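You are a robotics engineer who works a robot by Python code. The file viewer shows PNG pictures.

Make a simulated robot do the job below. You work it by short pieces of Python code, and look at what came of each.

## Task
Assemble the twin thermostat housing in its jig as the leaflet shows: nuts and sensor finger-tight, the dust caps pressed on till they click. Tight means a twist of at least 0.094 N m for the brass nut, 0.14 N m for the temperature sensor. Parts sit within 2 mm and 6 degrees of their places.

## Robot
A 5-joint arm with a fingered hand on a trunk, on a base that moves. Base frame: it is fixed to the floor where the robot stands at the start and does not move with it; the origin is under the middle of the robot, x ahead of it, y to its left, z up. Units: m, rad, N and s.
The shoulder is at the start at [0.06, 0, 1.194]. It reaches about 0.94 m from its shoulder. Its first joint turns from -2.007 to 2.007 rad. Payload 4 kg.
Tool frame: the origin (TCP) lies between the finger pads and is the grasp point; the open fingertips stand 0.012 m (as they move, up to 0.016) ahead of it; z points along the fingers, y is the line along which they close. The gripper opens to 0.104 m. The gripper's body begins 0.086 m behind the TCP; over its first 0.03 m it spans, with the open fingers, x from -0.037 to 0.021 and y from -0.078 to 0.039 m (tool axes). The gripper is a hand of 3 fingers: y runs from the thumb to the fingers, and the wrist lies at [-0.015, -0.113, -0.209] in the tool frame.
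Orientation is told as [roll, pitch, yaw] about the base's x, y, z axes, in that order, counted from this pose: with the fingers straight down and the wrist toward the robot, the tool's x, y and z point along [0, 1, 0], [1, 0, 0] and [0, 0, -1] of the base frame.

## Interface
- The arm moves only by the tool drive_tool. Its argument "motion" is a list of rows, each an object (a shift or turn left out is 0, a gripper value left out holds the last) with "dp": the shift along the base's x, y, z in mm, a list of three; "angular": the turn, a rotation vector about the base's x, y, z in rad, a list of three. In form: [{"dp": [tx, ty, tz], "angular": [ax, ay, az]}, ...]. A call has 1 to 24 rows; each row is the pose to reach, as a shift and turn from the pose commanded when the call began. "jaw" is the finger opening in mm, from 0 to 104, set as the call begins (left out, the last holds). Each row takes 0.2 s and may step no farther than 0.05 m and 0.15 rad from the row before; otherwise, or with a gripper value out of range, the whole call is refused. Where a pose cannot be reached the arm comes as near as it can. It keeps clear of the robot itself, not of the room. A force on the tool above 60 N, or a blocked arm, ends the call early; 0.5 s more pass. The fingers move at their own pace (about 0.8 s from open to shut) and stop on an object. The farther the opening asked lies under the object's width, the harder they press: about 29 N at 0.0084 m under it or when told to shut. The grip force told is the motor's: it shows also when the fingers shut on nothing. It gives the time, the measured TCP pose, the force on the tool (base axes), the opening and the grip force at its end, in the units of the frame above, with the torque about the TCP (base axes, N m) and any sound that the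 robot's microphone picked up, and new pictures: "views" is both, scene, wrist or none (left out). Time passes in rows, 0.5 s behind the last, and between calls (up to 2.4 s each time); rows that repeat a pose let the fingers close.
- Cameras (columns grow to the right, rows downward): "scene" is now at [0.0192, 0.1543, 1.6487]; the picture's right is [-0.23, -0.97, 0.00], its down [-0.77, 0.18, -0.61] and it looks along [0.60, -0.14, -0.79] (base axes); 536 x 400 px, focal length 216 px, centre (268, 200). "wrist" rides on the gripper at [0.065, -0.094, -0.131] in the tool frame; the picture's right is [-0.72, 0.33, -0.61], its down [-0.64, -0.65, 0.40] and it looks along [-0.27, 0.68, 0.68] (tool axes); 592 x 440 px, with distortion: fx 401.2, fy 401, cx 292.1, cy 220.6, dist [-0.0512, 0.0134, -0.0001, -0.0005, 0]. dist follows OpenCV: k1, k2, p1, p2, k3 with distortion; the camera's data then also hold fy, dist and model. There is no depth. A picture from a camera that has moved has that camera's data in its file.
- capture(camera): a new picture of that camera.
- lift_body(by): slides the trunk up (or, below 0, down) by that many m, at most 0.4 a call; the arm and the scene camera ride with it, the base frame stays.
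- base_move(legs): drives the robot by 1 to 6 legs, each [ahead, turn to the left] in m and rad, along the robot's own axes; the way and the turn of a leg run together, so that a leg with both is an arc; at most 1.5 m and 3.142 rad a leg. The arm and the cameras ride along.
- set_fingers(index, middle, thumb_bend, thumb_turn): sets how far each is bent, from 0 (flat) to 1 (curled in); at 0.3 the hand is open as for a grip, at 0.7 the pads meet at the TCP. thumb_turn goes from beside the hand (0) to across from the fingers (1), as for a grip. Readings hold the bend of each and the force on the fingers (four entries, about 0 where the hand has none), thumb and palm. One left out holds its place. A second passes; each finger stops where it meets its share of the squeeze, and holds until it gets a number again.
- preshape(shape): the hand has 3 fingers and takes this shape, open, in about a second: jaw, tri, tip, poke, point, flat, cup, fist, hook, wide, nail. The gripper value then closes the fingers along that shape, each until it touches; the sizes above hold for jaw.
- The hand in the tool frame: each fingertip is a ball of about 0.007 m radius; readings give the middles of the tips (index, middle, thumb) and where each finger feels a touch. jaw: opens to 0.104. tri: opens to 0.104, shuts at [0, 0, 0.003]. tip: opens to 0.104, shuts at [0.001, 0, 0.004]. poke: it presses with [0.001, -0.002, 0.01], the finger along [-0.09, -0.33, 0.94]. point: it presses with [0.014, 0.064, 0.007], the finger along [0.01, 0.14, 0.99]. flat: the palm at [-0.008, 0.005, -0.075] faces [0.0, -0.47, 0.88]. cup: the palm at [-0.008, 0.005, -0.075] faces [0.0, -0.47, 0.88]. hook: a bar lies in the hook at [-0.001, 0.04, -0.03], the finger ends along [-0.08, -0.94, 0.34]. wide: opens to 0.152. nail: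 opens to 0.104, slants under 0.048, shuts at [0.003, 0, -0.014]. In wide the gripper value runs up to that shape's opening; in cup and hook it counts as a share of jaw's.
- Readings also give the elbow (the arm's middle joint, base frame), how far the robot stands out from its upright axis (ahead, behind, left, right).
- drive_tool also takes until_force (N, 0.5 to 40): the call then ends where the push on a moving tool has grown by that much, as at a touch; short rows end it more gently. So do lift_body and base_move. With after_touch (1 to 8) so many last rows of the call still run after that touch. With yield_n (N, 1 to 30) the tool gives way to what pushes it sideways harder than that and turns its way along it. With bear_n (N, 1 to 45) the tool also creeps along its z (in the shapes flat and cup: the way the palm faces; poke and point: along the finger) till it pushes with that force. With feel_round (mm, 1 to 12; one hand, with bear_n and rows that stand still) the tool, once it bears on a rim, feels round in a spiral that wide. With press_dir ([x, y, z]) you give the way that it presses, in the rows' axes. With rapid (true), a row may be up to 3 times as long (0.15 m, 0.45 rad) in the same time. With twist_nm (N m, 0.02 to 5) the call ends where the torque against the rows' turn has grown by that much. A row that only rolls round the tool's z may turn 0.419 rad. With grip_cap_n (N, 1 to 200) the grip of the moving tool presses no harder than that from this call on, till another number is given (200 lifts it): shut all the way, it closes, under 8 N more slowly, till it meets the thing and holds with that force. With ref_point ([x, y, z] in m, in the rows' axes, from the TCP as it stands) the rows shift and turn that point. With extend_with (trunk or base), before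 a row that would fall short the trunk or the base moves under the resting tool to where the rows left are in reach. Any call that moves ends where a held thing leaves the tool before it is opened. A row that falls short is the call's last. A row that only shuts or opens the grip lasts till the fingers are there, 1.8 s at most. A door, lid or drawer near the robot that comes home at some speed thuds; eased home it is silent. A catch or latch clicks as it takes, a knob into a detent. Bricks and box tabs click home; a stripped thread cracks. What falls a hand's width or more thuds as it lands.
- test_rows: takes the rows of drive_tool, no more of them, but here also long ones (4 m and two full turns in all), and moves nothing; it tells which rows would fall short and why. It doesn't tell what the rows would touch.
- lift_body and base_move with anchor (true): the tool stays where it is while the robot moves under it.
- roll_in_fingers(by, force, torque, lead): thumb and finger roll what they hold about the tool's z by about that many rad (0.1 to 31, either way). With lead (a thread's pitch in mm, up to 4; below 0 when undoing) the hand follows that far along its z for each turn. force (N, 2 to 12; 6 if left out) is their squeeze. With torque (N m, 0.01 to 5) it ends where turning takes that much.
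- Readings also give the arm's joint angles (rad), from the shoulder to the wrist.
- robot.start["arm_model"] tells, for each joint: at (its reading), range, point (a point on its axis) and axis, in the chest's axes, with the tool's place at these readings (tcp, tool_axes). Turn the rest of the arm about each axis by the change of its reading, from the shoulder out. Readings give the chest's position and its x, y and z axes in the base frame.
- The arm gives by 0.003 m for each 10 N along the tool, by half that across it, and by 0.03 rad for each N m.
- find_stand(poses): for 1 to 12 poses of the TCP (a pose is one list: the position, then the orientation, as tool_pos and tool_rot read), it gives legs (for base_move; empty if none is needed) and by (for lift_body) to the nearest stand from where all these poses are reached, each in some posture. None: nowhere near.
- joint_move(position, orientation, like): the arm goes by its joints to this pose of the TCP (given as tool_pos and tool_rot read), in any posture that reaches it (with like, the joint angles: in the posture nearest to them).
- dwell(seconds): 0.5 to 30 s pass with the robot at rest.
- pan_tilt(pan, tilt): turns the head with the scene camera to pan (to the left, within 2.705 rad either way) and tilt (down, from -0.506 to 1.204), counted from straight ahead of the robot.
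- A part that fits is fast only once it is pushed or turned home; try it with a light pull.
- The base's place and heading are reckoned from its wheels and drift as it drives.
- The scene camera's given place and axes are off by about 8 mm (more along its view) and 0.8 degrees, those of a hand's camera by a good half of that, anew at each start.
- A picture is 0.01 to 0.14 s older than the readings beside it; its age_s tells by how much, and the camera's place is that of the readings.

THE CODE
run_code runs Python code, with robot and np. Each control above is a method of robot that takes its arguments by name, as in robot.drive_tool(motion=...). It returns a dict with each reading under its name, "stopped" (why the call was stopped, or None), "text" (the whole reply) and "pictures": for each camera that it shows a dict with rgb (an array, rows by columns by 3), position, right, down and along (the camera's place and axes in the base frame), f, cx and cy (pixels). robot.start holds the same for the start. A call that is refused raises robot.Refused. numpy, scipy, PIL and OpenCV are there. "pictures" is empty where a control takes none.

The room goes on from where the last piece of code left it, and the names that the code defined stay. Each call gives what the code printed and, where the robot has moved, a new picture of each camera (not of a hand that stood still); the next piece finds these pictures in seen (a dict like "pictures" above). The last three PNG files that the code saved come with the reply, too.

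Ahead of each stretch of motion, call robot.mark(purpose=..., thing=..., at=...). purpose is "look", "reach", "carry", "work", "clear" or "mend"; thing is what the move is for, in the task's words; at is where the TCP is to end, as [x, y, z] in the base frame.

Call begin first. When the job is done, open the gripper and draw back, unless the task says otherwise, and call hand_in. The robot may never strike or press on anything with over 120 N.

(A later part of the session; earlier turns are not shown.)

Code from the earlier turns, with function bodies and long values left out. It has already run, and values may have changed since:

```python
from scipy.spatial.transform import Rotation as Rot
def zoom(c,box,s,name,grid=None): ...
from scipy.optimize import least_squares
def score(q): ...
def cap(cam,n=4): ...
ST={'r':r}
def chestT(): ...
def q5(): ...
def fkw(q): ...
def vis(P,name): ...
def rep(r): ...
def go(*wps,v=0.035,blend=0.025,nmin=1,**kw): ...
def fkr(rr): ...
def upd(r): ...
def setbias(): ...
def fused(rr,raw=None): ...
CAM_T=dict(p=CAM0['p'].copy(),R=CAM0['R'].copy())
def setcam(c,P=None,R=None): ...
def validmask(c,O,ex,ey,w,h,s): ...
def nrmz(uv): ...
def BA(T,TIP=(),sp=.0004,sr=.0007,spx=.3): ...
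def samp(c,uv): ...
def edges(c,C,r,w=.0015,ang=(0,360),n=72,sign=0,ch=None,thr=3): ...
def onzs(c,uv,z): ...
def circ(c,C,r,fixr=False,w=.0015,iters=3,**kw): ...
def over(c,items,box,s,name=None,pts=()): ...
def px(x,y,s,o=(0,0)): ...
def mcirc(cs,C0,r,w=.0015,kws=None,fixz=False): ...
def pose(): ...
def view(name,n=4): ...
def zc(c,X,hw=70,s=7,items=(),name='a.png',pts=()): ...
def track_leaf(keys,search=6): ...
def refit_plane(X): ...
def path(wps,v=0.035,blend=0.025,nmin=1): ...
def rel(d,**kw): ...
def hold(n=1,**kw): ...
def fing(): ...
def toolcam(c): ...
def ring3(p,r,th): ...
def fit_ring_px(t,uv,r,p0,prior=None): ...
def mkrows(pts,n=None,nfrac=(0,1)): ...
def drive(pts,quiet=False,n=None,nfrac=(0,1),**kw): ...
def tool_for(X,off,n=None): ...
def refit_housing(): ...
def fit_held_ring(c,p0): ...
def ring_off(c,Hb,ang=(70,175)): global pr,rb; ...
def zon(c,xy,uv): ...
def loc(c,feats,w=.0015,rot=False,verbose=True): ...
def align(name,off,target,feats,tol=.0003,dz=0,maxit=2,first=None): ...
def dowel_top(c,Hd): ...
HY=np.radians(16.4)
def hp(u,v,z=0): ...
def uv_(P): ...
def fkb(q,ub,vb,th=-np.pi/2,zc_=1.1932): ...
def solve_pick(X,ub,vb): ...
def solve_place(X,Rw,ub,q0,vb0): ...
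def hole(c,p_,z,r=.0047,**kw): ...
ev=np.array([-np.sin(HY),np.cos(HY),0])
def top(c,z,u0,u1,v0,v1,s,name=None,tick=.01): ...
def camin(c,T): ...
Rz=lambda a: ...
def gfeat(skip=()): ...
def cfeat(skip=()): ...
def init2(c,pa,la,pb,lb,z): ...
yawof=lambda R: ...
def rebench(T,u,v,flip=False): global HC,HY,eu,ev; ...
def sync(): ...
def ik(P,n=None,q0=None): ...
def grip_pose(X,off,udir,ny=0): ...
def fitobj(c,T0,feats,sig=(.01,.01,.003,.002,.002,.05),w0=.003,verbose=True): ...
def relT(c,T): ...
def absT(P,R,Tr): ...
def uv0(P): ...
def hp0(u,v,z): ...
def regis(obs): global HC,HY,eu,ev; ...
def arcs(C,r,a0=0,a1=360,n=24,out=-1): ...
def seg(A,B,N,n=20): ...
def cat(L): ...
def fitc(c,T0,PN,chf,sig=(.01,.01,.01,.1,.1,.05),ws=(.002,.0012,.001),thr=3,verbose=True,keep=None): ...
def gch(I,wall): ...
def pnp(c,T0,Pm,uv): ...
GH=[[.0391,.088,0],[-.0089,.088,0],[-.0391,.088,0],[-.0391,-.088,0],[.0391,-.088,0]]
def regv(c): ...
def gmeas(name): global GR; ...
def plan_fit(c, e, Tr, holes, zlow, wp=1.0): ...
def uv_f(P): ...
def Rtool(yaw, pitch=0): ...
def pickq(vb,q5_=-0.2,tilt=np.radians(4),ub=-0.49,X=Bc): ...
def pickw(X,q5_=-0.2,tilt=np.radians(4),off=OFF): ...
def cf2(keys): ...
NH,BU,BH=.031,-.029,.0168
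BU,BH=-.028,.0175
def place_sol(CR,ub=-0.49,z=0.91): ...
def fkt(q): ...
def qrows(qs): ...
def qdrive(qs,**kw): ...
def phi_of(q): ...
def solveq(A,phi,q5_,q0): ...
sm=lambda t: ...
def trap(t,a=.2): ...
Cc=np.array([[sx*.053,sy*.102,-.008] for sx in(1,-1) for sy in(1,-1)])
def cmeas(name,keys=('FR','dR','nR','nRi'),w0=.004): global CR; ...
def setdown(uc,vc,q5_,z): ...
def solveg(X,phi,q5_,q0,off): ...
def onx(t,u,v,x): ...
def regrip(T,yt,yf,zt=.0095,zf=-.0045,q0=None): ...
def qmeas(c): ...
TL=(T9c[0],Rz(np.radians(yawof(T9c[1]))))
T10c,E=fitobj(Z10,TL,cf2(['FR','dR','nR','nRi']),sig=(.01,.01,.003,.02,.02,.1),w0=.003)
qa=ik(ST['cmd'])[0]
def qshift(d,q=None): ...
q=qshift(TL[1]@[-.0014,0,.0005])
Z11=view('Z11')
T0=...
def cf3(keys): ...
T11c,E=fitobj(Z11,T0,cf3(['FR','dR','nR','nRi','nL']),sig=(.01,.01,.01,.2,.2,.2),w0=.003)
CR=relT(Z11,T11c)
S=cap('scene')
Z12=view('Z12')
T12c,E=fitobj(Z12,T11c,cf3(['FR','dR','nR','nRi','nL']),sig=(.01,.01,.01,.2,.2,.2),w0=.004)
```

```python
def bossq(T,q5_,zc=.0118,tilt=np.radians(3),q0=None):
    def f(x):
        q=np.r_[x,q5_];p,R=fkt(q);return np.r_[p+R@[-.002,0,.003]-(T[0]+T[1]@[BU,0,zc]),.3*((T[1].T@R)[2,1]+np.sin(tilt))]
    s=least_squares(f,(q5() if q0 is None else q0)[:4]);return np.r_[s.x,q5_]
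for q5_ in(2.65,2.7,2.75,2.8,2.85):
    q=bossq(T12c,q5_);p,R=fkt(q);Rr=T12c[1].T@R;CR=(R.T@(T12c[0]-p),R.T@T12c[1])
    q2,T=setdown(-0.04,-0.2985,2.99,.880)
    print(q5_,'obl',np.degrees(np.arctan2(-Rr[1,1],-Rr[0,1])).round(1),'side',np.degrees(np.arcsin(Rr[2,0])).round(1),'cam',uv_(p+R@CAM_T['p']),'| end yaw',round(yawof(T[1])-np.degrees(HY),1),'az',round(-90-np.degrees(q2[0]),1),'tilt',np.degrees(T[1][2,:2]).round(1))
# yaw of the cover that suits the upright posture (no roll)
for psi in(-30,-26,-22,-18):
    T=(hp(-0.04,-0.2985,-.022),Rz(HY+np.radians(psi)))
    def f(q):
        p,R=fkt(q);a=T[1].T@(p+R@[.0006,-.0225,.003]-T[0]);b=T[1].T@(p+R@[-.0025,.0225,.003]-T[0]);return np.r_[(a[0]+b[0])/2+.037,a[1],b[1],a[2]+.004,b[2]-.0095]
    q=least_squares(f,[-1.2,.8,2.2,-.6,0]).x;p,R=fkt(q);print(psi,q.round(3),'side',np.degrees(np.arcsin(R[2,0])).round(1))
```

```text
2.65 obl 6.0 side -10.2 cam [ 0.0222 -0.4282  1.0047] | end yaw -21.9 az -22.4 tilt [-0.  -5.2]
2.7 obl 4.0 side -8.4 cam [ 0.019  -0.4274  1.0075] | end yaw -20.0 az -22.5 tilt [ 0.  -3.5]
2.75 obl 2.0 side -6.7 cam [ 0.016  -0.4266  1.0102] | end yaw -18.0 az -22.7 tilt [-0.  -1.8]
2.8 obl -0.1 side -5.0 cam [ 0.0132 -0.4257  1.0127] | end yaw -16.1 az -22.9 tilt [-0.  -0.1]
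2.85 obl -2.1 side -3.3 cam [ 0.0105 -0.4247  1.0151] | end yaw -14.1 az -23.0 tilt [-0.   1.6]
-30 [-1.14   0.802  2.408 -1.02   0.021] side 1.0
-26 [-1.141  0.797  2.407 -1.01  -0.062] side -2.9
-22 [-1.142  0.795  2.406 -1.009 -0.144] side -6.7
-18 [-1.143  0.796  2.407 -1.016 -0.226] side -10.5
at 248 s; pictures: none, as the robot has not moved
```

```python
qe=bossq(T12c,-0.05,zc=.045,tilt=np.radians(0),q0=np.array([-1.14,.75,2.3,-.7,0]));pe,Re=fkt(qe);print(qe,uv_(pe))
qa=ik(ST['cmd'])[0];pa,Ra=fkt(qa);pha,phe=phi_of(qa),phi_of(qe)
qs5=[];q=qa;prev=(pa,Ra);mx=0
for i in range(1,25):
    t=float(trap((i-1)/23,.15));X=pa+(pe-pa)*float(sm((i-2)/20))+np.sin(np.pi*min(1,i/24)**.6)*np.array([0,0,.04])+np.sin(np.pi*(i/24)**.7)*.02*ev
    q=solveg(X,pha+(phe-pha)*t,qa[4]+(qe[4]-qa[4])*t,q,np.zeros(3));qs5.append(q);p,R=fkt(q)
    mx=max(mx,Rot.from_matrix(R@prev[1].T).magnitude());prev=(p,R)
    if i%3==0 or i<3: print(i,q.round(2),uv_(p),'cam',uv_(p+R@CAM_T['p']),'low',min((p+R@np.array(a))[2] for a in([0,.03,.012],[0,-.03,.012],[0,.05,-.03],[0,-.05,-.02])).round(3))
print(mx)
```

```text
[-1.0845  0.5868  2.1825 -0.2256 -0.05  ] [-0.0564 -0.3188  0.926 ]
1 [-1.12  0.8   1.7   1.04  2.45] [-0.0809 -0.2931  0.9108] cam [-0.0167 -0.3852  1.0456] low 0.89
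2 [-1.12  0.78  1.71  1.04  2.44] [-0.0809 -0.2893  0.9188] cam [-0.0159 -0.3804  1.0539] low 0.898
3 [-1.12  0.75  1.74  1.02  2.38] [-0.0807 -0.2865  0.9244] cam [-0.0149 -0.3754  1.0607] low 0.903
6 [-1.11  0.67  1.85  0.86  2.03] [-0.0784 -0.2831  0.9354] cam [-0.0108 -0.3554  1.0804] low 0.91
9 [-1.09  0.62  1.93  0.68  1.65] [-0.074  -0.2851  0.9416] cam [-0.0097 -0.3308  1.0983] low 0.914
12 [-1.07  0.58  1.99  0.5   1.27] [-0.0686 -0.2906  0.9445] cam [-0.0154 -0.3027  1.1113] low 0.917
15 [-1.07  0.57  2.04  0.31  0.88] [-0.0633 -0.298   0.9446] cam [-0.0305 -0.2728  1.1151] low 0.92
18 [-1.07  0.56  2.09  0.11  0.5 ] [-0.0589 -0.306   0.9417] cam [-0.0556 -0.2445  1.106 ] low 0.921
21 [-1.08  0.56  2.16 -0.11  0.12] [-0.0565 -0.3131  0.9354] cam [-0.0887 -0.2223  1.082 ] low 0.92
24 [-1.08  0.59  2.18 -0.23 -0.05] [-0.0564 -0.3188  0.926 ] cam [-0.1046 -0.2181  1.0614] low 0.913
0.1411175233187891
at 248 s; pictures: none, as the robot has not moved
```

```python
robot.mark(purpose='mend',thing='cover',at=pe.tolist())
r=qdrive(qs5,jaw=32);fing()
def cfit(name,T,keys,sig=(.01,.01,.003,.03,.03,.1),w0=.004):
    c=view(name);T,E=fitobj(c,T,cf3(keys),sig=sig,w0=w0);print('cover',uv_(T[0]),round(yawof(T[1])-np.degrees(HY),2),np.degrees(T[1][2,:2]).round(2))
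    cr=relT(c,T);print('tips in cover',[(cr[1].T@(np.array(t)-cr[0])).round(4).tolist() for t in ST['r']['fingertips']])
    over(c,[(T[0]+T[1]@[BU,0,BH],.011)],(0,0,592,440),2,'a.png',pts=E);return c,T
KL=['BL','FL','dL','nL']
Z13,T13c=cfit('Z13',T12c,KL)
```

```text
t 253.8 P [0.7086, -0.4268, 0.9243] rot [-0.026, 0.052, -0.184] F [-0.3, 0.1, 0.0] T [0.0, -0.01, 0.0] gap 0.0309 g 0.2 joints allow a turn about the tool's z of: [0.0, 0.0]
   q [-1.086  0.588  2.178 -0.22  -0.047] want [-1.084  0.587  2.183 -0.226 -0.05 ]
tips [[0.0063, 0.0228, 0.0038], [-0.011, 0.0232, 0.0034], [-0.0002, -0.0249, 0.0026]] ff [0.0, 0.0, 0.1, 0.0, 0.0, 0.0] {}
fit [-0.96 -1.19  0.52] [-0.04  0.41  0.2 ] [48, 48, 48, 47, 48] med mm 0.088
cover [-0.031  -0.3213  0.8784] -10.19 [-1.49  6.52]
tips in cover [[-0.0032, 0.0026, 0.042], [-0.0074, -0.014, 0.0446], [-0.0508, 0.0095, 0.0438]]
at 254 s; pictures: scene, wrist, a.png
```

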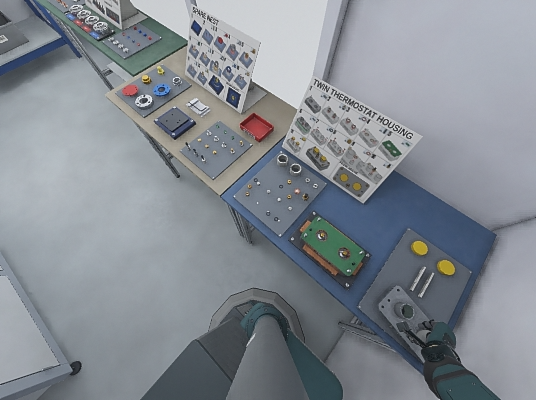

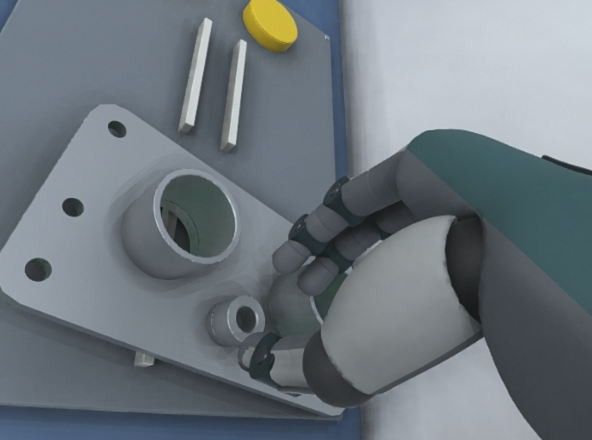

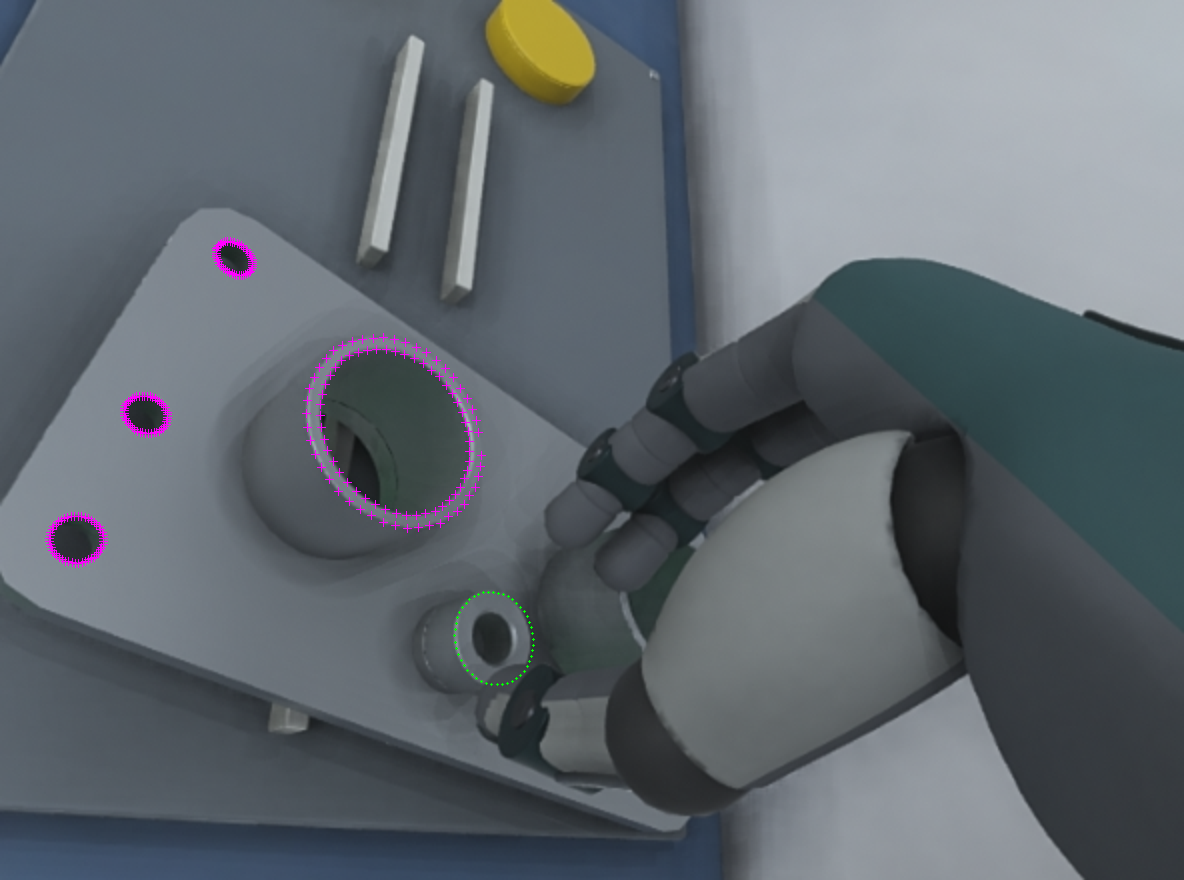

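```python
qm=qmeas(Z13);qa=ik(ST['cmd'])[0];qg=bossq(T13c,-0.2,zc=.0125,tilt=0.0)+(qa-qm)
def qline(qa,qb,n,fxy=None,fz=None,frot=None):
    pa,pb=fkt(qa)[0],fkt(qb)[0];pha,phb=phi_of(qa),phi_of(qb);out=[];q=qa
    for i in range(1,n+1):
        s=i/n;a=(fxy or (lambda s:s))(s);b=(fz or (lambda s:s))(s);c=(frot or fxy or (lambda s:s))(s)
        q=solveg(pa+(pb-pa)*np.array([a,a,b],float),pha+(phb-pha)*float(c),qa[4]+(qb[4]-qa[4])*float(c),q,np.zeros(3));out.append(q)
    return out
r=qdrive(qline(qa,qg,7,fxy=lambda s:sm(s*2),fz=lambda s:trap(s,.25)),until_force=3);fing()
Z14,T14c=cfit('Z14',T13c,KL)
```

```text
t 255.7 P [0.7086, -0.4229, 0.8926] rot [-0.114, 0.038, -0.048] F [-0.4, 0.3, -0.3] T [0.0, 0.01, 0.01] gap 0.0309 g 0.0 joints allow a turn about the tool's z of: [0.0, 0.0]
   q [-1.103  0.674  2.173 -0.321 -0.199] want [-1.1    0.673  2.179 -0.327 -0.201]
tips [[0.0063, 0.0228, 0.0038], [-0.011, 0.0232, 0.0034], [-0.0002, -0.0249, 0.0026]] ff [0.0, 0.1, 0.0, 0.0, 0.1, 0.0] {}
fit [ 0.25  0.6  -0.15] [-0.09  0.02 -0.03] [48, 48, 48, 44, 48] med mm 0.082
cover [-0.0306 -0.3208  0.8782] -10.22 [-1.51  6.43]
tips in cover [[-0.0033, 0.0051, 0.0102], [-0.0051, -0.0116, 0.0144], [-0.0514, 0.0055, 0.0127]]
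at 256 s; pictures: scene, wrist, a.png
```

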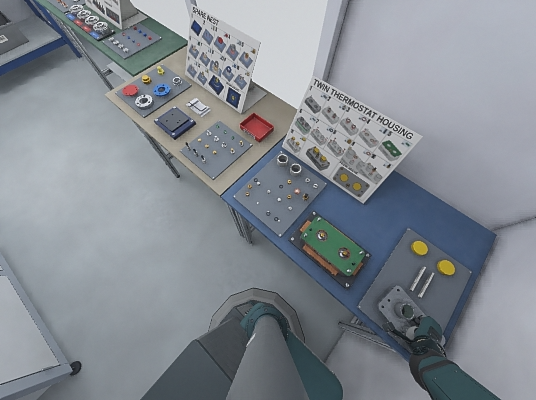

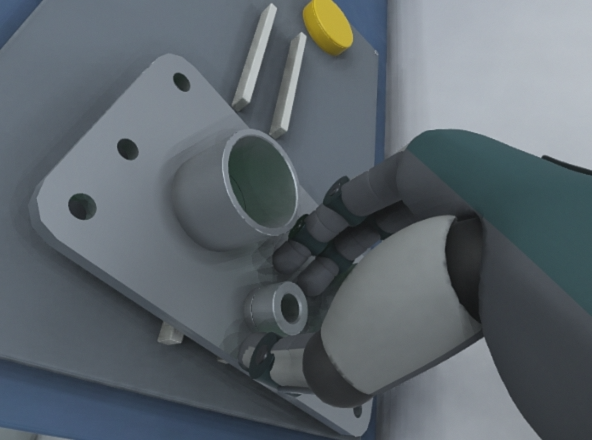

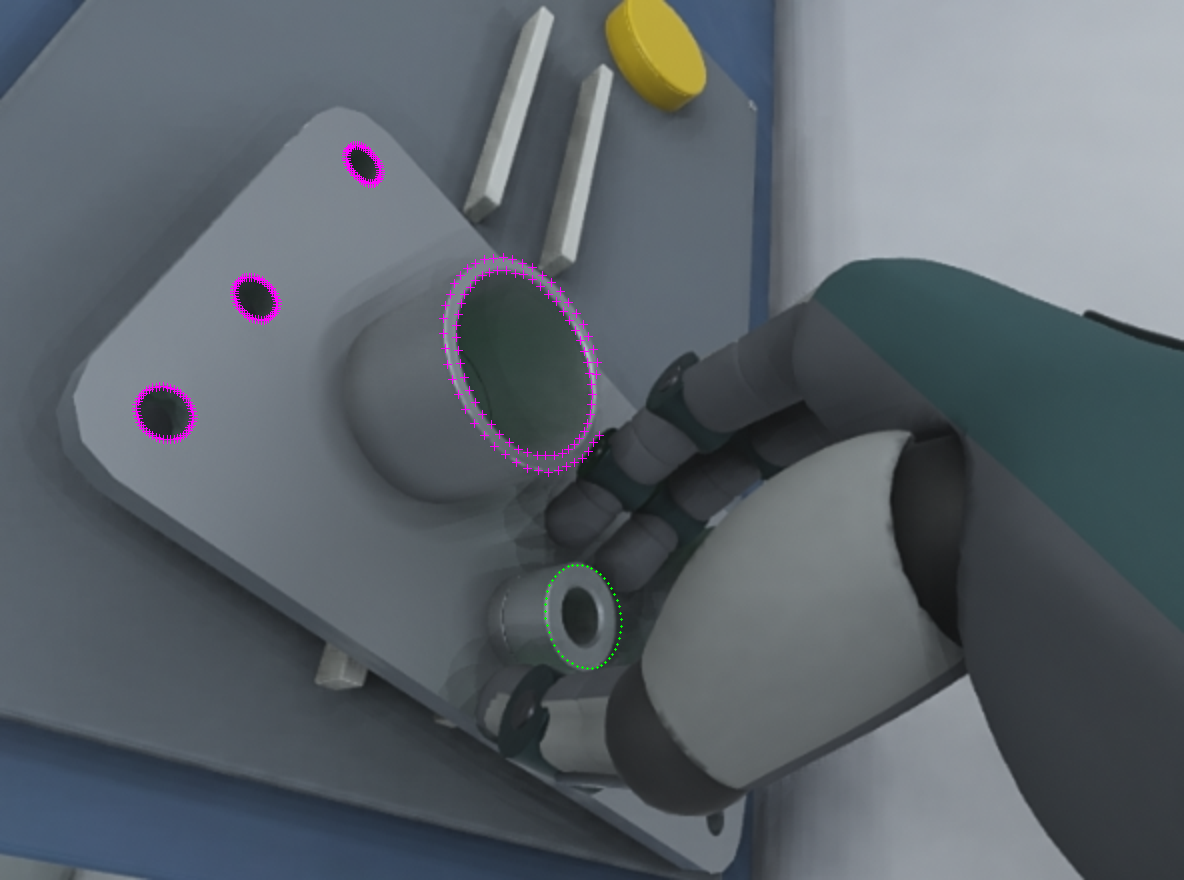

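```python
qa=ik(ST['cmd'])[0];pa,Ra=fkt(qa);ob=np.array([-.002,0,.003])
qb=solveg(pa+Ra@ob+0.031*ev+[0,0,.0003],phi_of(qa),0.1,qa,ob)
r=qdrive([qa]*3+qline(qa,qb,10,fxy=lambda s:trap(s,.2)),jaw=0,grip_cap_n=6);fing()
Z15=view('Z15');zoom(Z15,(0,0,592,440),2,'a.png',grid=50)
```

```text
t 259.2 P [0.6992, -0.3944, 0.8939] rot [0.057, 0.031, -0.251] F [-0.5, -0.3, -0.7] T [-0.02, 0.01, -0.03] gap 0.0125 g 6.2 touch: [[0.0033, 0.008, 0.0045], [-0.01, 0.0093, 0.0034], [-0.0018, -0.0107, 0.0038]] joints allow a turn about the tool's z of: [0.0, 0.0]
   q [-1.136  0.661  2.225 -0.363  0.099] want [-1.136  0.659  2.231 -0.365  0.1  ]
tips [[0.0057, 0.0118, 0.0037], [-0.012, 0.0133, 0.0034], [-0.0013, -0.0156, 0.0027]] ff [3.2, 4.0, 0.0, 0.0, 6.6, 0.0] {'touch': [[0.0033, 0.008, 0.0045], [-0.01, 0.0093, 0.0034], [-0.0018, -0.0107, 0.0038]]}
at 259 s; pictures: scene, wrist, a.png
```

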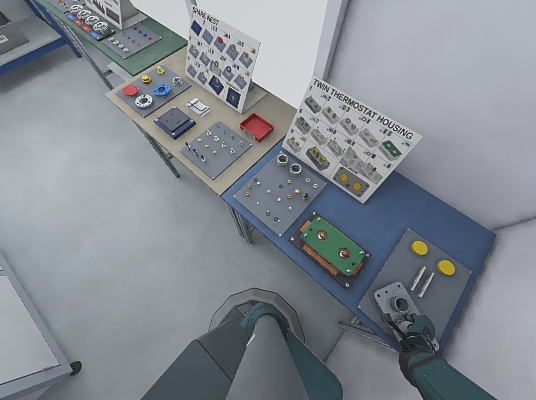

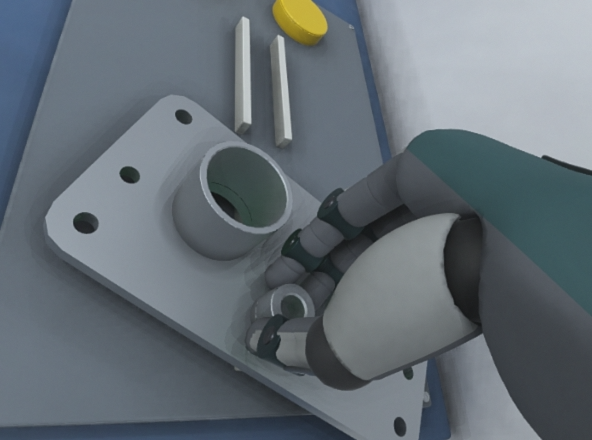

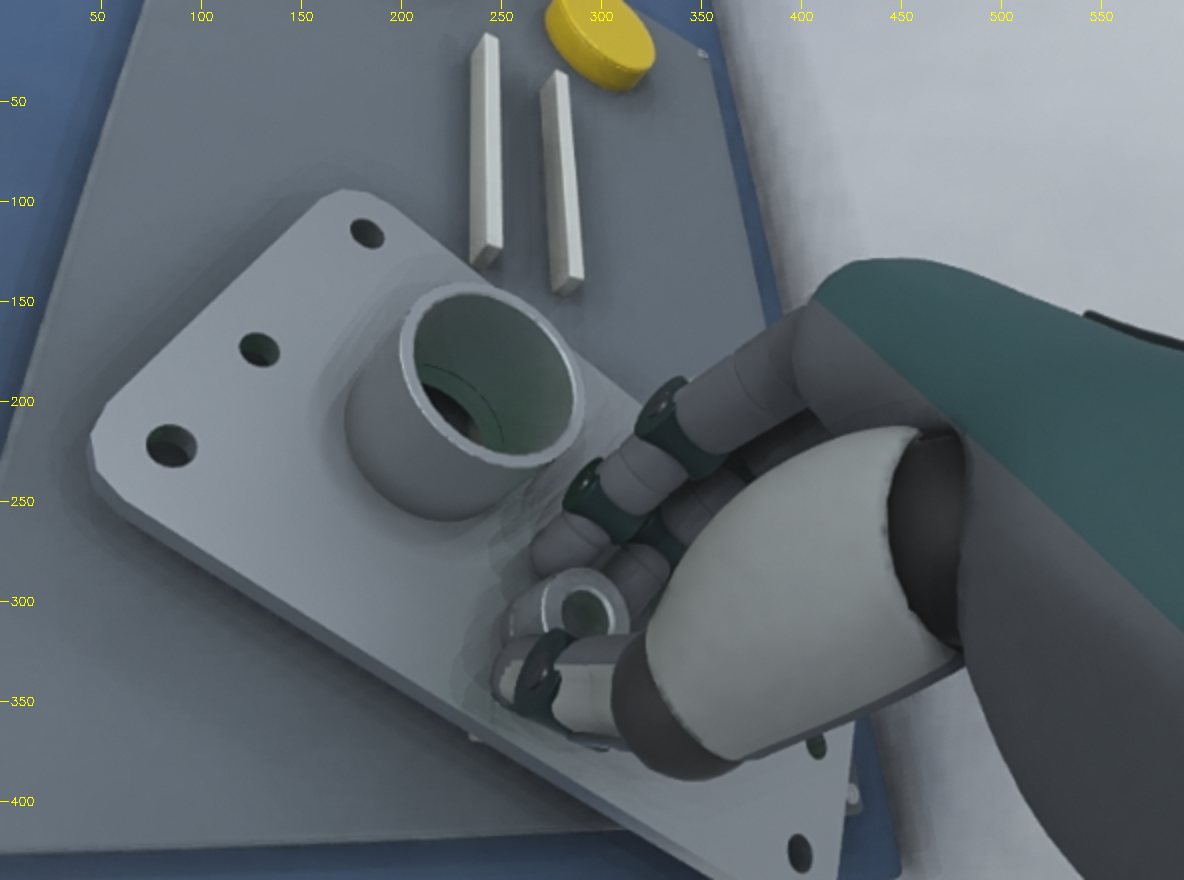

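```python
T0=pnp(Z15,T14c,GH[:4]+[[-.0089,-.088,0]],[(183.3,116.5),(129.3,174.5),(85.5,222.5),(400,426),(408,373)])
KA=['BL','FL','dL','nL','FR','dR']
Z15,T15c=cfit('Z15',T0,KA)
print('touch',[(T15c[1].T@(Z15['P']+Z15['R']@np.array(t)-T15c[0])).round(4).tolist() for t in ST['r']['touch'] if t is not None])
def edgeq(T,yt=0,yf=0,zt=-.004,zf=.0098,q0=(-1.14,.8,2.4,-1.0,0)):
    def f(q):
        p,R=fkt(q);a=T[1].T@(p+R@[.0004,-.022,.003]-T[0]);b=T[1].T@(p+R@[-.0025,.022,.0035]-T[0]);return np.r_[(a[0]+b[0])/2+.0365,a[1]-yt,b[1]-yf,a[2]-zt,b[2]-zf]
    return least_squares(f,q0).x
TL=(T15c[0],Rz(np.radians(yawof(T15c[1]))));q=edgeq(TL);p,R=fkt(q);print(q,'side',np.degrees(np.arcsin(R[2,0])).round(1))
```

```text
pnp res [ 0.   0.2  0.3 -0.1 -0.2  0.1 -0.   1.1 -0.2 -1.3]
fit [ 0.18  0.03 -0.05] [0.19 0.04 0.12] [48, 48, 48, 48, 46, 48, 48] med mm 0.098
cover [-0.035  -0.3016  0.8784] -27.01 [-0.12  0.42]
tips in cover [[-0.015, 0.0097, 0.0123], [-0.0144, -0.0081, 0.0116], [-0.0427, 0.0039, 0.0137]]
touch [[-0.019, 0.0075, 0.0114], [-0.0183, -0.0059, 0.0118], [-0.0379, 0.0033, 0.0124]]
[-1.1393  0.8114  2.3961 -1.0405 -0.0395] side -1.9
at 259 s; pictures: a.png
```

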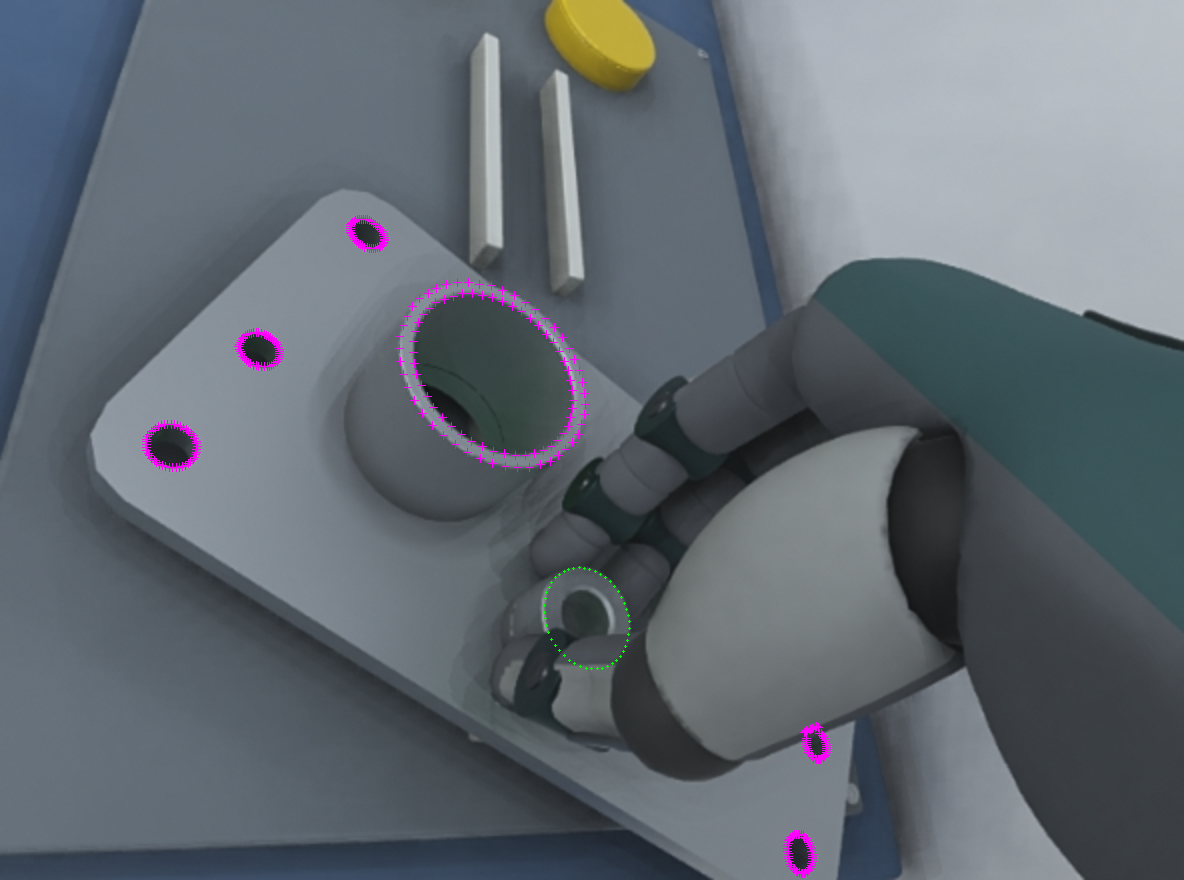

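```python
qm=qmeas(Z15);qa=ik(ST['cmd'])[0];qg=edgeq(TL)+(qa-qm)
L=qline(qa,qg,9,fxy=lambda s:sm(s*1.8),fz=lambda s:sm((s-.3)/.7),frot=lambda s:sm((s-.25)/.75))
for q in L:
    p,R=fkt(q+qm-qa);print([(TL[1].T@(p+R@np.array(a)-TL[0])).round(4).tolist() for a in([.006,.029,.0035],[-.011,.029,.0035],[.0004,-.0305,.003])])
robot.mark(purpose='reach',thing='cover',at=fkt(qg)[0].tolist())
r=qdrive([qa]+L,jaw=44,until_force=4);fing()
Z16,T16c=cfit('Z16',T15c,['BL','FL','dL','nL','FR'])
```

```text
[[0.0011, 0.0087, 0.0121], [0.0003, -0.0082, 0.0111], [-0.0586, 0.0059, 0.0141]]
[[-0.0015, 0.0079, 0.0121], [-0.0023, -0.0091, 0.0111], [-0.0611, 0.0052, 0.0141]]
[[-0.0045, 0.007, 0.0124], [-0.0053, -0.0099, 0.0114], [-0.0642, 0.0042, 0.0136]]
[[-0.0071, 0.0066, 0.0127], [-0.0076, -0.0103, 0.0119], [-0.0667, 0.0029, 0.0111]]
[[-0.0082, 0.0069, 0.0127], [-0.0083, -0.0101, 0.0121], [-0.0675, 0.0019, 0.007]]
[[-0.0085, 0.0076, 0.0125], [-0.0081, -0.0094, 0.0123], [-0.067, 0.001, 0.0023]]
[[-0.0089, 0.0083, 0.0122], [-0.0082, -0.0087, 0.0123], [-0.0663, 0.0002, -0.0022]]
[[-0.0093, 0.0088, 0.0119], [-0.0084, -0.0082, 0.0123], [-0.0657, -0.0003, -0.0055]]
[[-0.0094, 0.0089, 0.0118], [-0.0085, -0.008, 0.0123], [-0.0655, -0.0006, -0.0067]]
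t 262.7 P [0.6896, -0.3952, 0.8843] rot [-0.033, -0.323, -0.135] F [-0.1, -0.2, 0.0] T [-0.03, 0.01, 0.01] gap 0.0427 g 0.1 joints allow a turn about the tool's z of: [0.0, 0.0]
   q [-1.138  0.806  2.393 -1.028 -0.038] want [-1.14   0.808  2.397 -1.037 -0.039]
tips [[0.0057, 0.0285, 0.0034], [-0.0108, 0.0296, 0.0036], [-0.0006, -0.0299, 0.0036]] ff [0.1, 0.0, 0.1, 0.1, 0.0, 0.1] {}
fit [ 0.36 -0.22  0.14] [-0.12  0.02  0.56] [48, 48, 48, 48, 42, 48] med mm 0.161
cover [-0.0347 -0.3019  0.8785] -26.45 [-0.12  0.3 ]
tips in cover [[-0.0096, 0.0085, 0.012], [-0.0077, -0.0079, 0.0128], [-0.0644, -0.0011, -0.0066]]
at 263 s; pictures: scene, wrist, a.png
```

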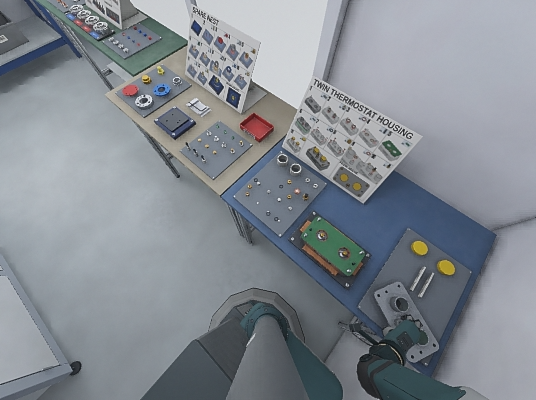

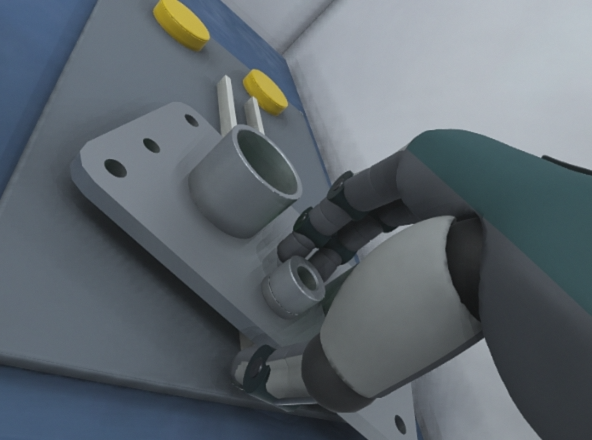

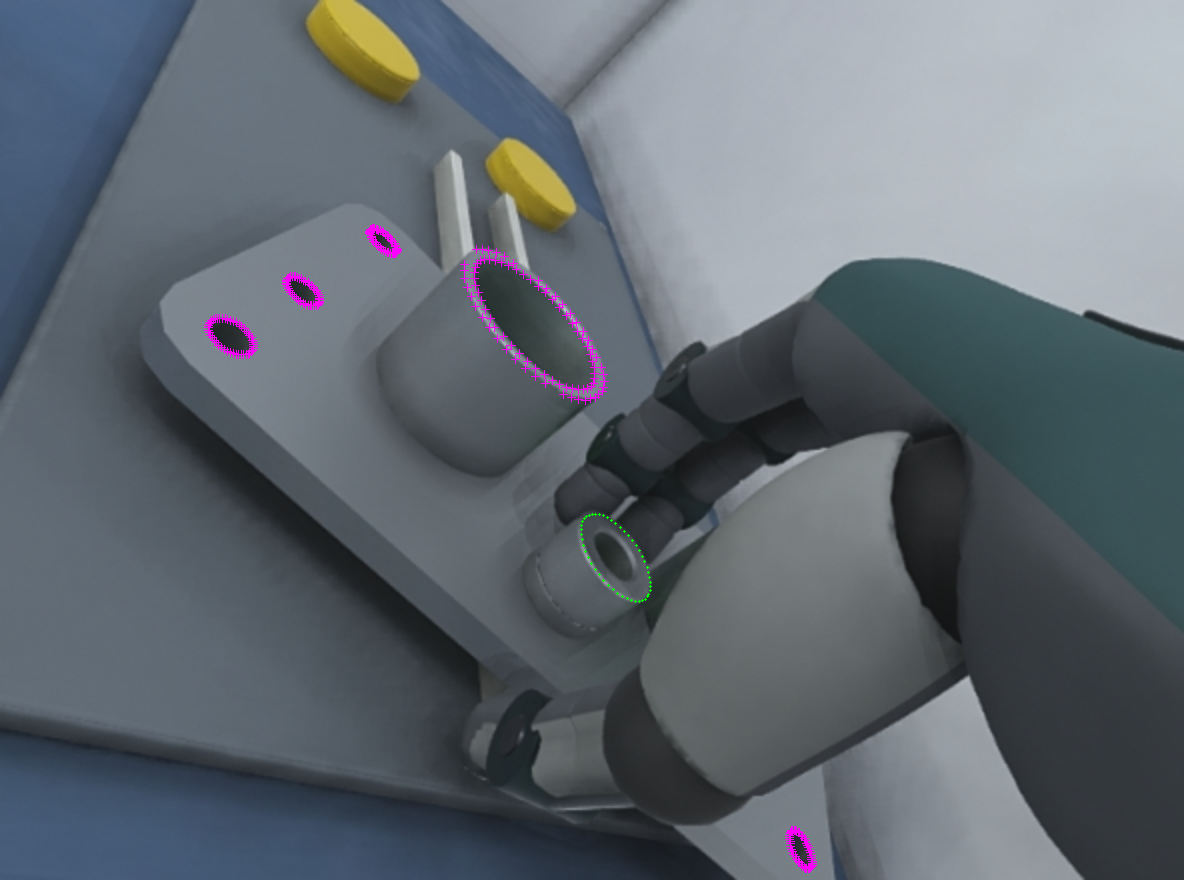

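```python
qa=ik(ST['cmd'])[0]
r=qdrive([qa]*4,jaw=0,grip_cap_n=16);fing()
Z17,T17c=cfit('Z17',T16c,['BL','FL','dL','nL','FR'])
print('touch',[(T17c[1].T@(Z17['P']+Z17['R']@np.array(t)-T17c[0])).round(4).tolist() for t in ST['r']['touch'] if t is not None])
```

```text
t 264.4 P [0.6885, -0.3953, 0.8833] rot [-0.034, -0.32, -0.135] F [0.7, -0.6, 0.2] T [0.02, 0.09, 0.0] gap 0.0302 g 15.9 mean force: [0.59, -0.28, 0.24] touch: [[0.0042, 0.0187, 0.0024], [-0.0086, 0.0187, 0.0043], [-0.0002, -0.0181, 0.0044]] joints allow a turn about the tool's z of: [0.0, 0.0]
   q [-1.14   0.805  2.393 -1.023 -0.037] want [-1.14   0.808  2.397 -1.037 -0.039]
tips [[0.0055, 0.0238, 0.0042], [-0.0114, 0.0216, 0.004], [0.0004, -0.0216, 0.0035]] ff [10.5, 4.7, 0.1, 0.0, 14.3, 0.0] {'touch': [[0.0042, 0.0187, 0.0024], [-0.0086, 0.0187, 0.0043], [-0.0002, -0.0181, 0.0044]]}
fit [-1.27  0.56  0.18] [0.16 0.07 0.17] [48, 48, 48, 48, 44, 48] med mm 0.162
cover [-0.0358 -0.301   0.8787] -26.28 [-0.21  0.44]
tips in cover [[-0.0131, 0.0084, 0.009], [-0.0145, -0.0086, 0.0092], [-0.0561, 0.0008, -0.0046]]
touch [[-0.0185, 0.0069, 0.0091], [-0.0173, -0.0059, 0.0078], [-0.0524, 0.0004, -0.0043]]
at 264 s; pictures: scene, wrist, a.png
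```

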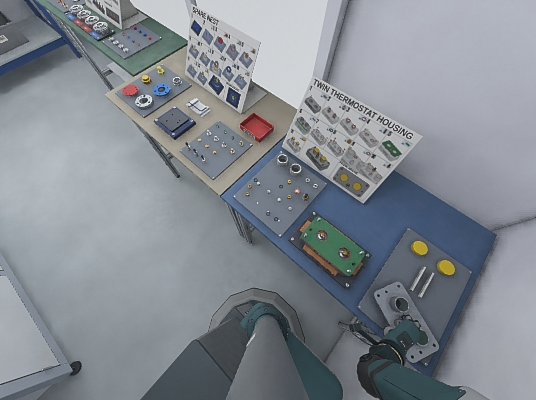

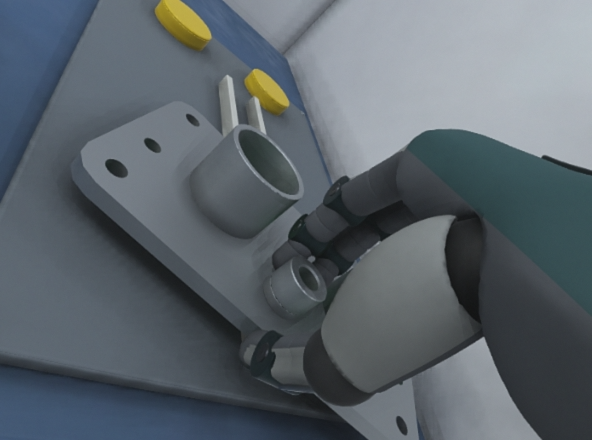

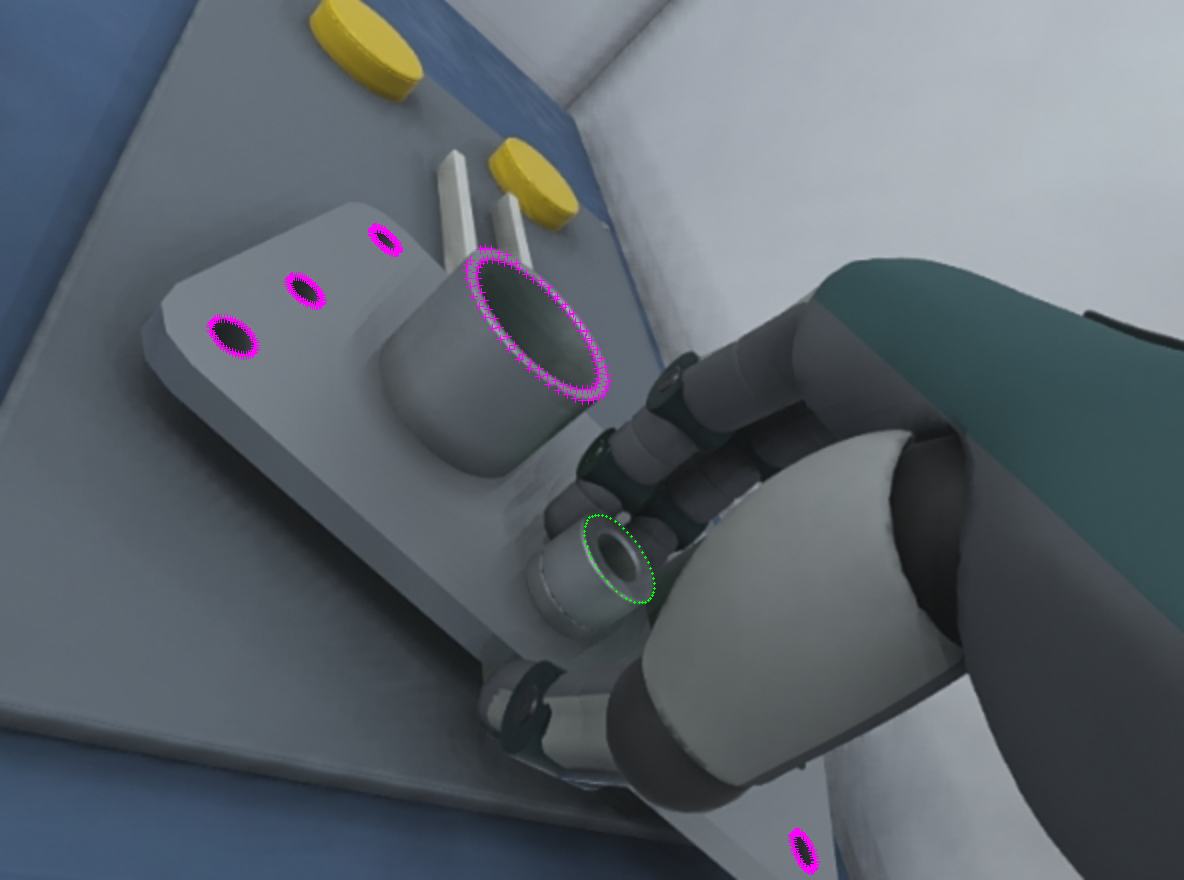

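```python
CR=relT(Z17,T17c)
robot.mark(purpose='carry',thing='cover',at=hp(-0.035,0,0.02).tolist())
r=qdrive([qshift([0,0,z]) for z in(.002,.005,.009,.012,.013)]);fing()
KC=['BL','FL','dL','nL','FR']
def chold(name,keys=KC,w0=.004):
    global CR
    P,R=pose();c,T=cfit(name,absT(P,R,CR),keys,sig=(.01,.01,.01,.1,.1,.1),w0=w0);n=relT(c,T)
    print('in-hand change',((n[0]-CR[0])*1000).round(1),np.degrees(Rot.from_matrix(CR[1].T@n[1]).as_rotvec()).round(2));CR=n;return c,T
def place_sol2(CR,z=.93):
    ub=uv_(np.r_[ST['r']['robot x, y, heading'][:2],0]);Rw=CR[1].T;Xp=np.array([0,0,z])-Rw@CR[0]
    x,e=solve_place(Xp,Rw,ub[0],[-1.57,0.7,2.3,-.9,0],0.05);return x,e,'back by',x[5]-ub[1]
Z18,T18c=chold('Z18');print(place_sol2(CR))
```

```text
t 265.9 P [0.6894, -0.3953, 0.8967] rot [-0.032, -0.318, -0.136] F [0.0, 1.2, -5.4] T [0.03, 0.17, 0.01] gap 0.0301 g 15.7 touch: [[0.004, 0.0185, 0.0033], [-0.0091, 0.018, 0.0026], [0.0001, -0.0184, 0.0033]] joints allow a turn about the tool's z of: [0.0, 0.0]
   q [-1.14   0.756  2.41  -0.99  -0.037] want [-1.14   0.761  2.416 -1.009 -0.039]
tips [[0.0057, 0.0219, 0.0037], [-0.0114, 0.0216, 0.004], [0.0001, -0.0238, 0.0033]] ff [10.3, 5.0, 0.0, 0.0, 14.8, 0.0] {'touch': [[0.004, 0.0185, 0.0033], [-0.0091, 0.018, 0.0026], [0.0001, -0.0184, 0.0033]]}
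fit [-1.17  0.43 -0.12] [2.34 0.54 0.15] [48, 48, 48, 17, 47, 48] med mm 0.103
cover [-0.0357 -0.3008  0.8916] -26.12 [-1.32  2.66]
tips in cover [[-0.0144, 0.0086, 0.0085], [-0.0139, -0.0084, 0.0095], [-0.0573, 0.0001, -0.0058]]
in-hand change [ 0.3 -0.8 -0. ] [2.19 0.97 0.15]
(array([-1.5615,  0.6227,  2.4826, -0.9507, -0.0936,  0.0543]), np.float64(1.2841916419148447e-10), 'back by', np.float64(0.09488181546094235))
at 266 s; pictures: scene, wrist, a.png
```

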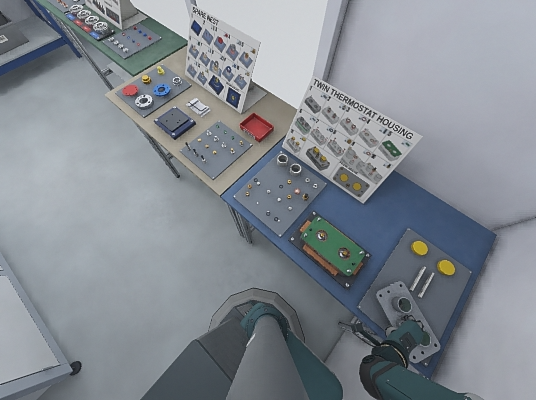

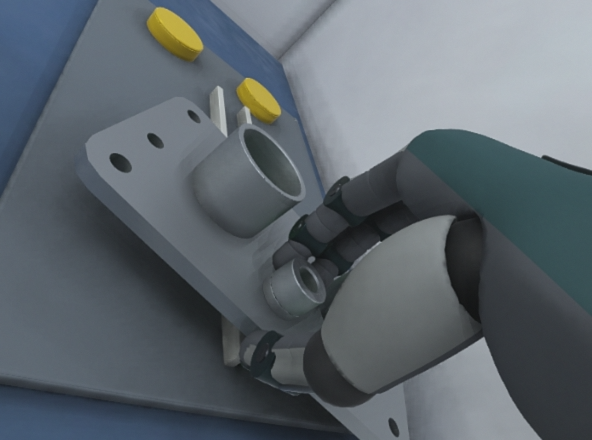

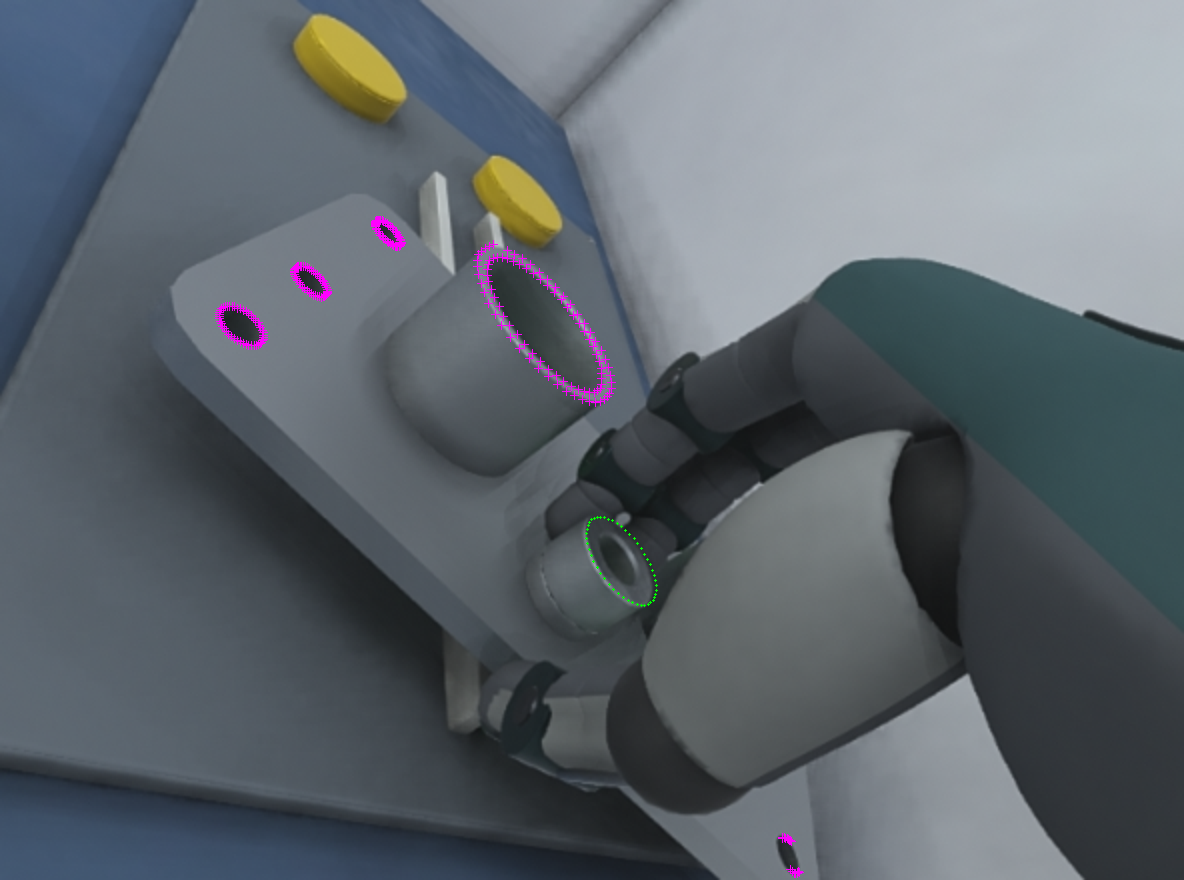

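```python
x,e_,_,bk=place_sol2(CR,z=.952);qb=x[:5];qa=ik(ST['cmd'])[0]
L=qline(qa,qb,13,fxy=lambda s:trap((s-.2)/.8,.3),fz=lambda s:sm(s*2.4))
for q in L[::2]:
    p,R=fkt(q);T=absT(p,R,CR);U=np.array([uv_f(T[0]+T[1]@c) for c in Cc]);print('zmin %.3f vmax %.3f'%(U[:,2].min(),U[:,1].max()))
r=qdrive(L);fing()
Z19,T19c=chold('Z19');print(place_sol2(CR))
```

```text
zmin 0.884 vmax -0.185
zmin 0.914 vmax -0.185
zmin 0.939 vmax -0.160
zmin 0.942 vmax -0.109
zmin 0.943 vmax -0.057
zmin 0.945 vmax -0.011
zmin 0.945 vmax 0.004
t 269.0 P [0.6703, -0.2054, 0.9555] rot [-0.083, -0.335, 0.332] F [0.5, -0.3, -5.2] T [-0.03, 0.16, -0.03] gap 0.0302 g 16.2 touch: [[0.0041, 0.0186, 0.0027], [-0.0092, 0.018, 0.003], [0.0004, -0.018, 0.003]] joints allow a turn about the tool's z of: [0.0, 0.0]
   q [-1.56   0.539  2.498 -0.88  -0.094] want [-1.561  0.539  2.504 -0.888 -0.094]
tips [[0.0057, 0.0219, 0.0037], [-0.0114, 0.0216, 0.004], [0.0001, -0.0238, 0.0033]] ff [10.0, 5.9, 0.0, 0.0, 15.1, 0.0] {'touch': [[0.0041, 0.0186, 0.0027], [-0.0092, 0.018, 0.003], [0.0004, -0.018, 0.003]]}
fit [-0.39  0.59 -0.68] [ 0.33 -0.4   0.54] [48, 48, 48, 48, 48, 48] med mm 0.176
cover [ 0.0007 -0.0972  0.9513] 0.27 [0.28 0.19]
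tips in cover [[-0.0146, 0.0084, 0.0092], [-0.0142, -0.0087, 0.0103], [-0.0577, 0.0001, -0.0047]]
in-hand change [0.5 0.1 0.7] [ 0.23 -0.48  0.52]
(array([-1.5496,  0.6141,  2.482 , -0.9333, -0.0986,  0.0598]), np.float64(1.0549161544304297e-10), 'back by', np.float64(0.10036660120973079))
at 269 s; pictures: scene, wrist, a.png
```

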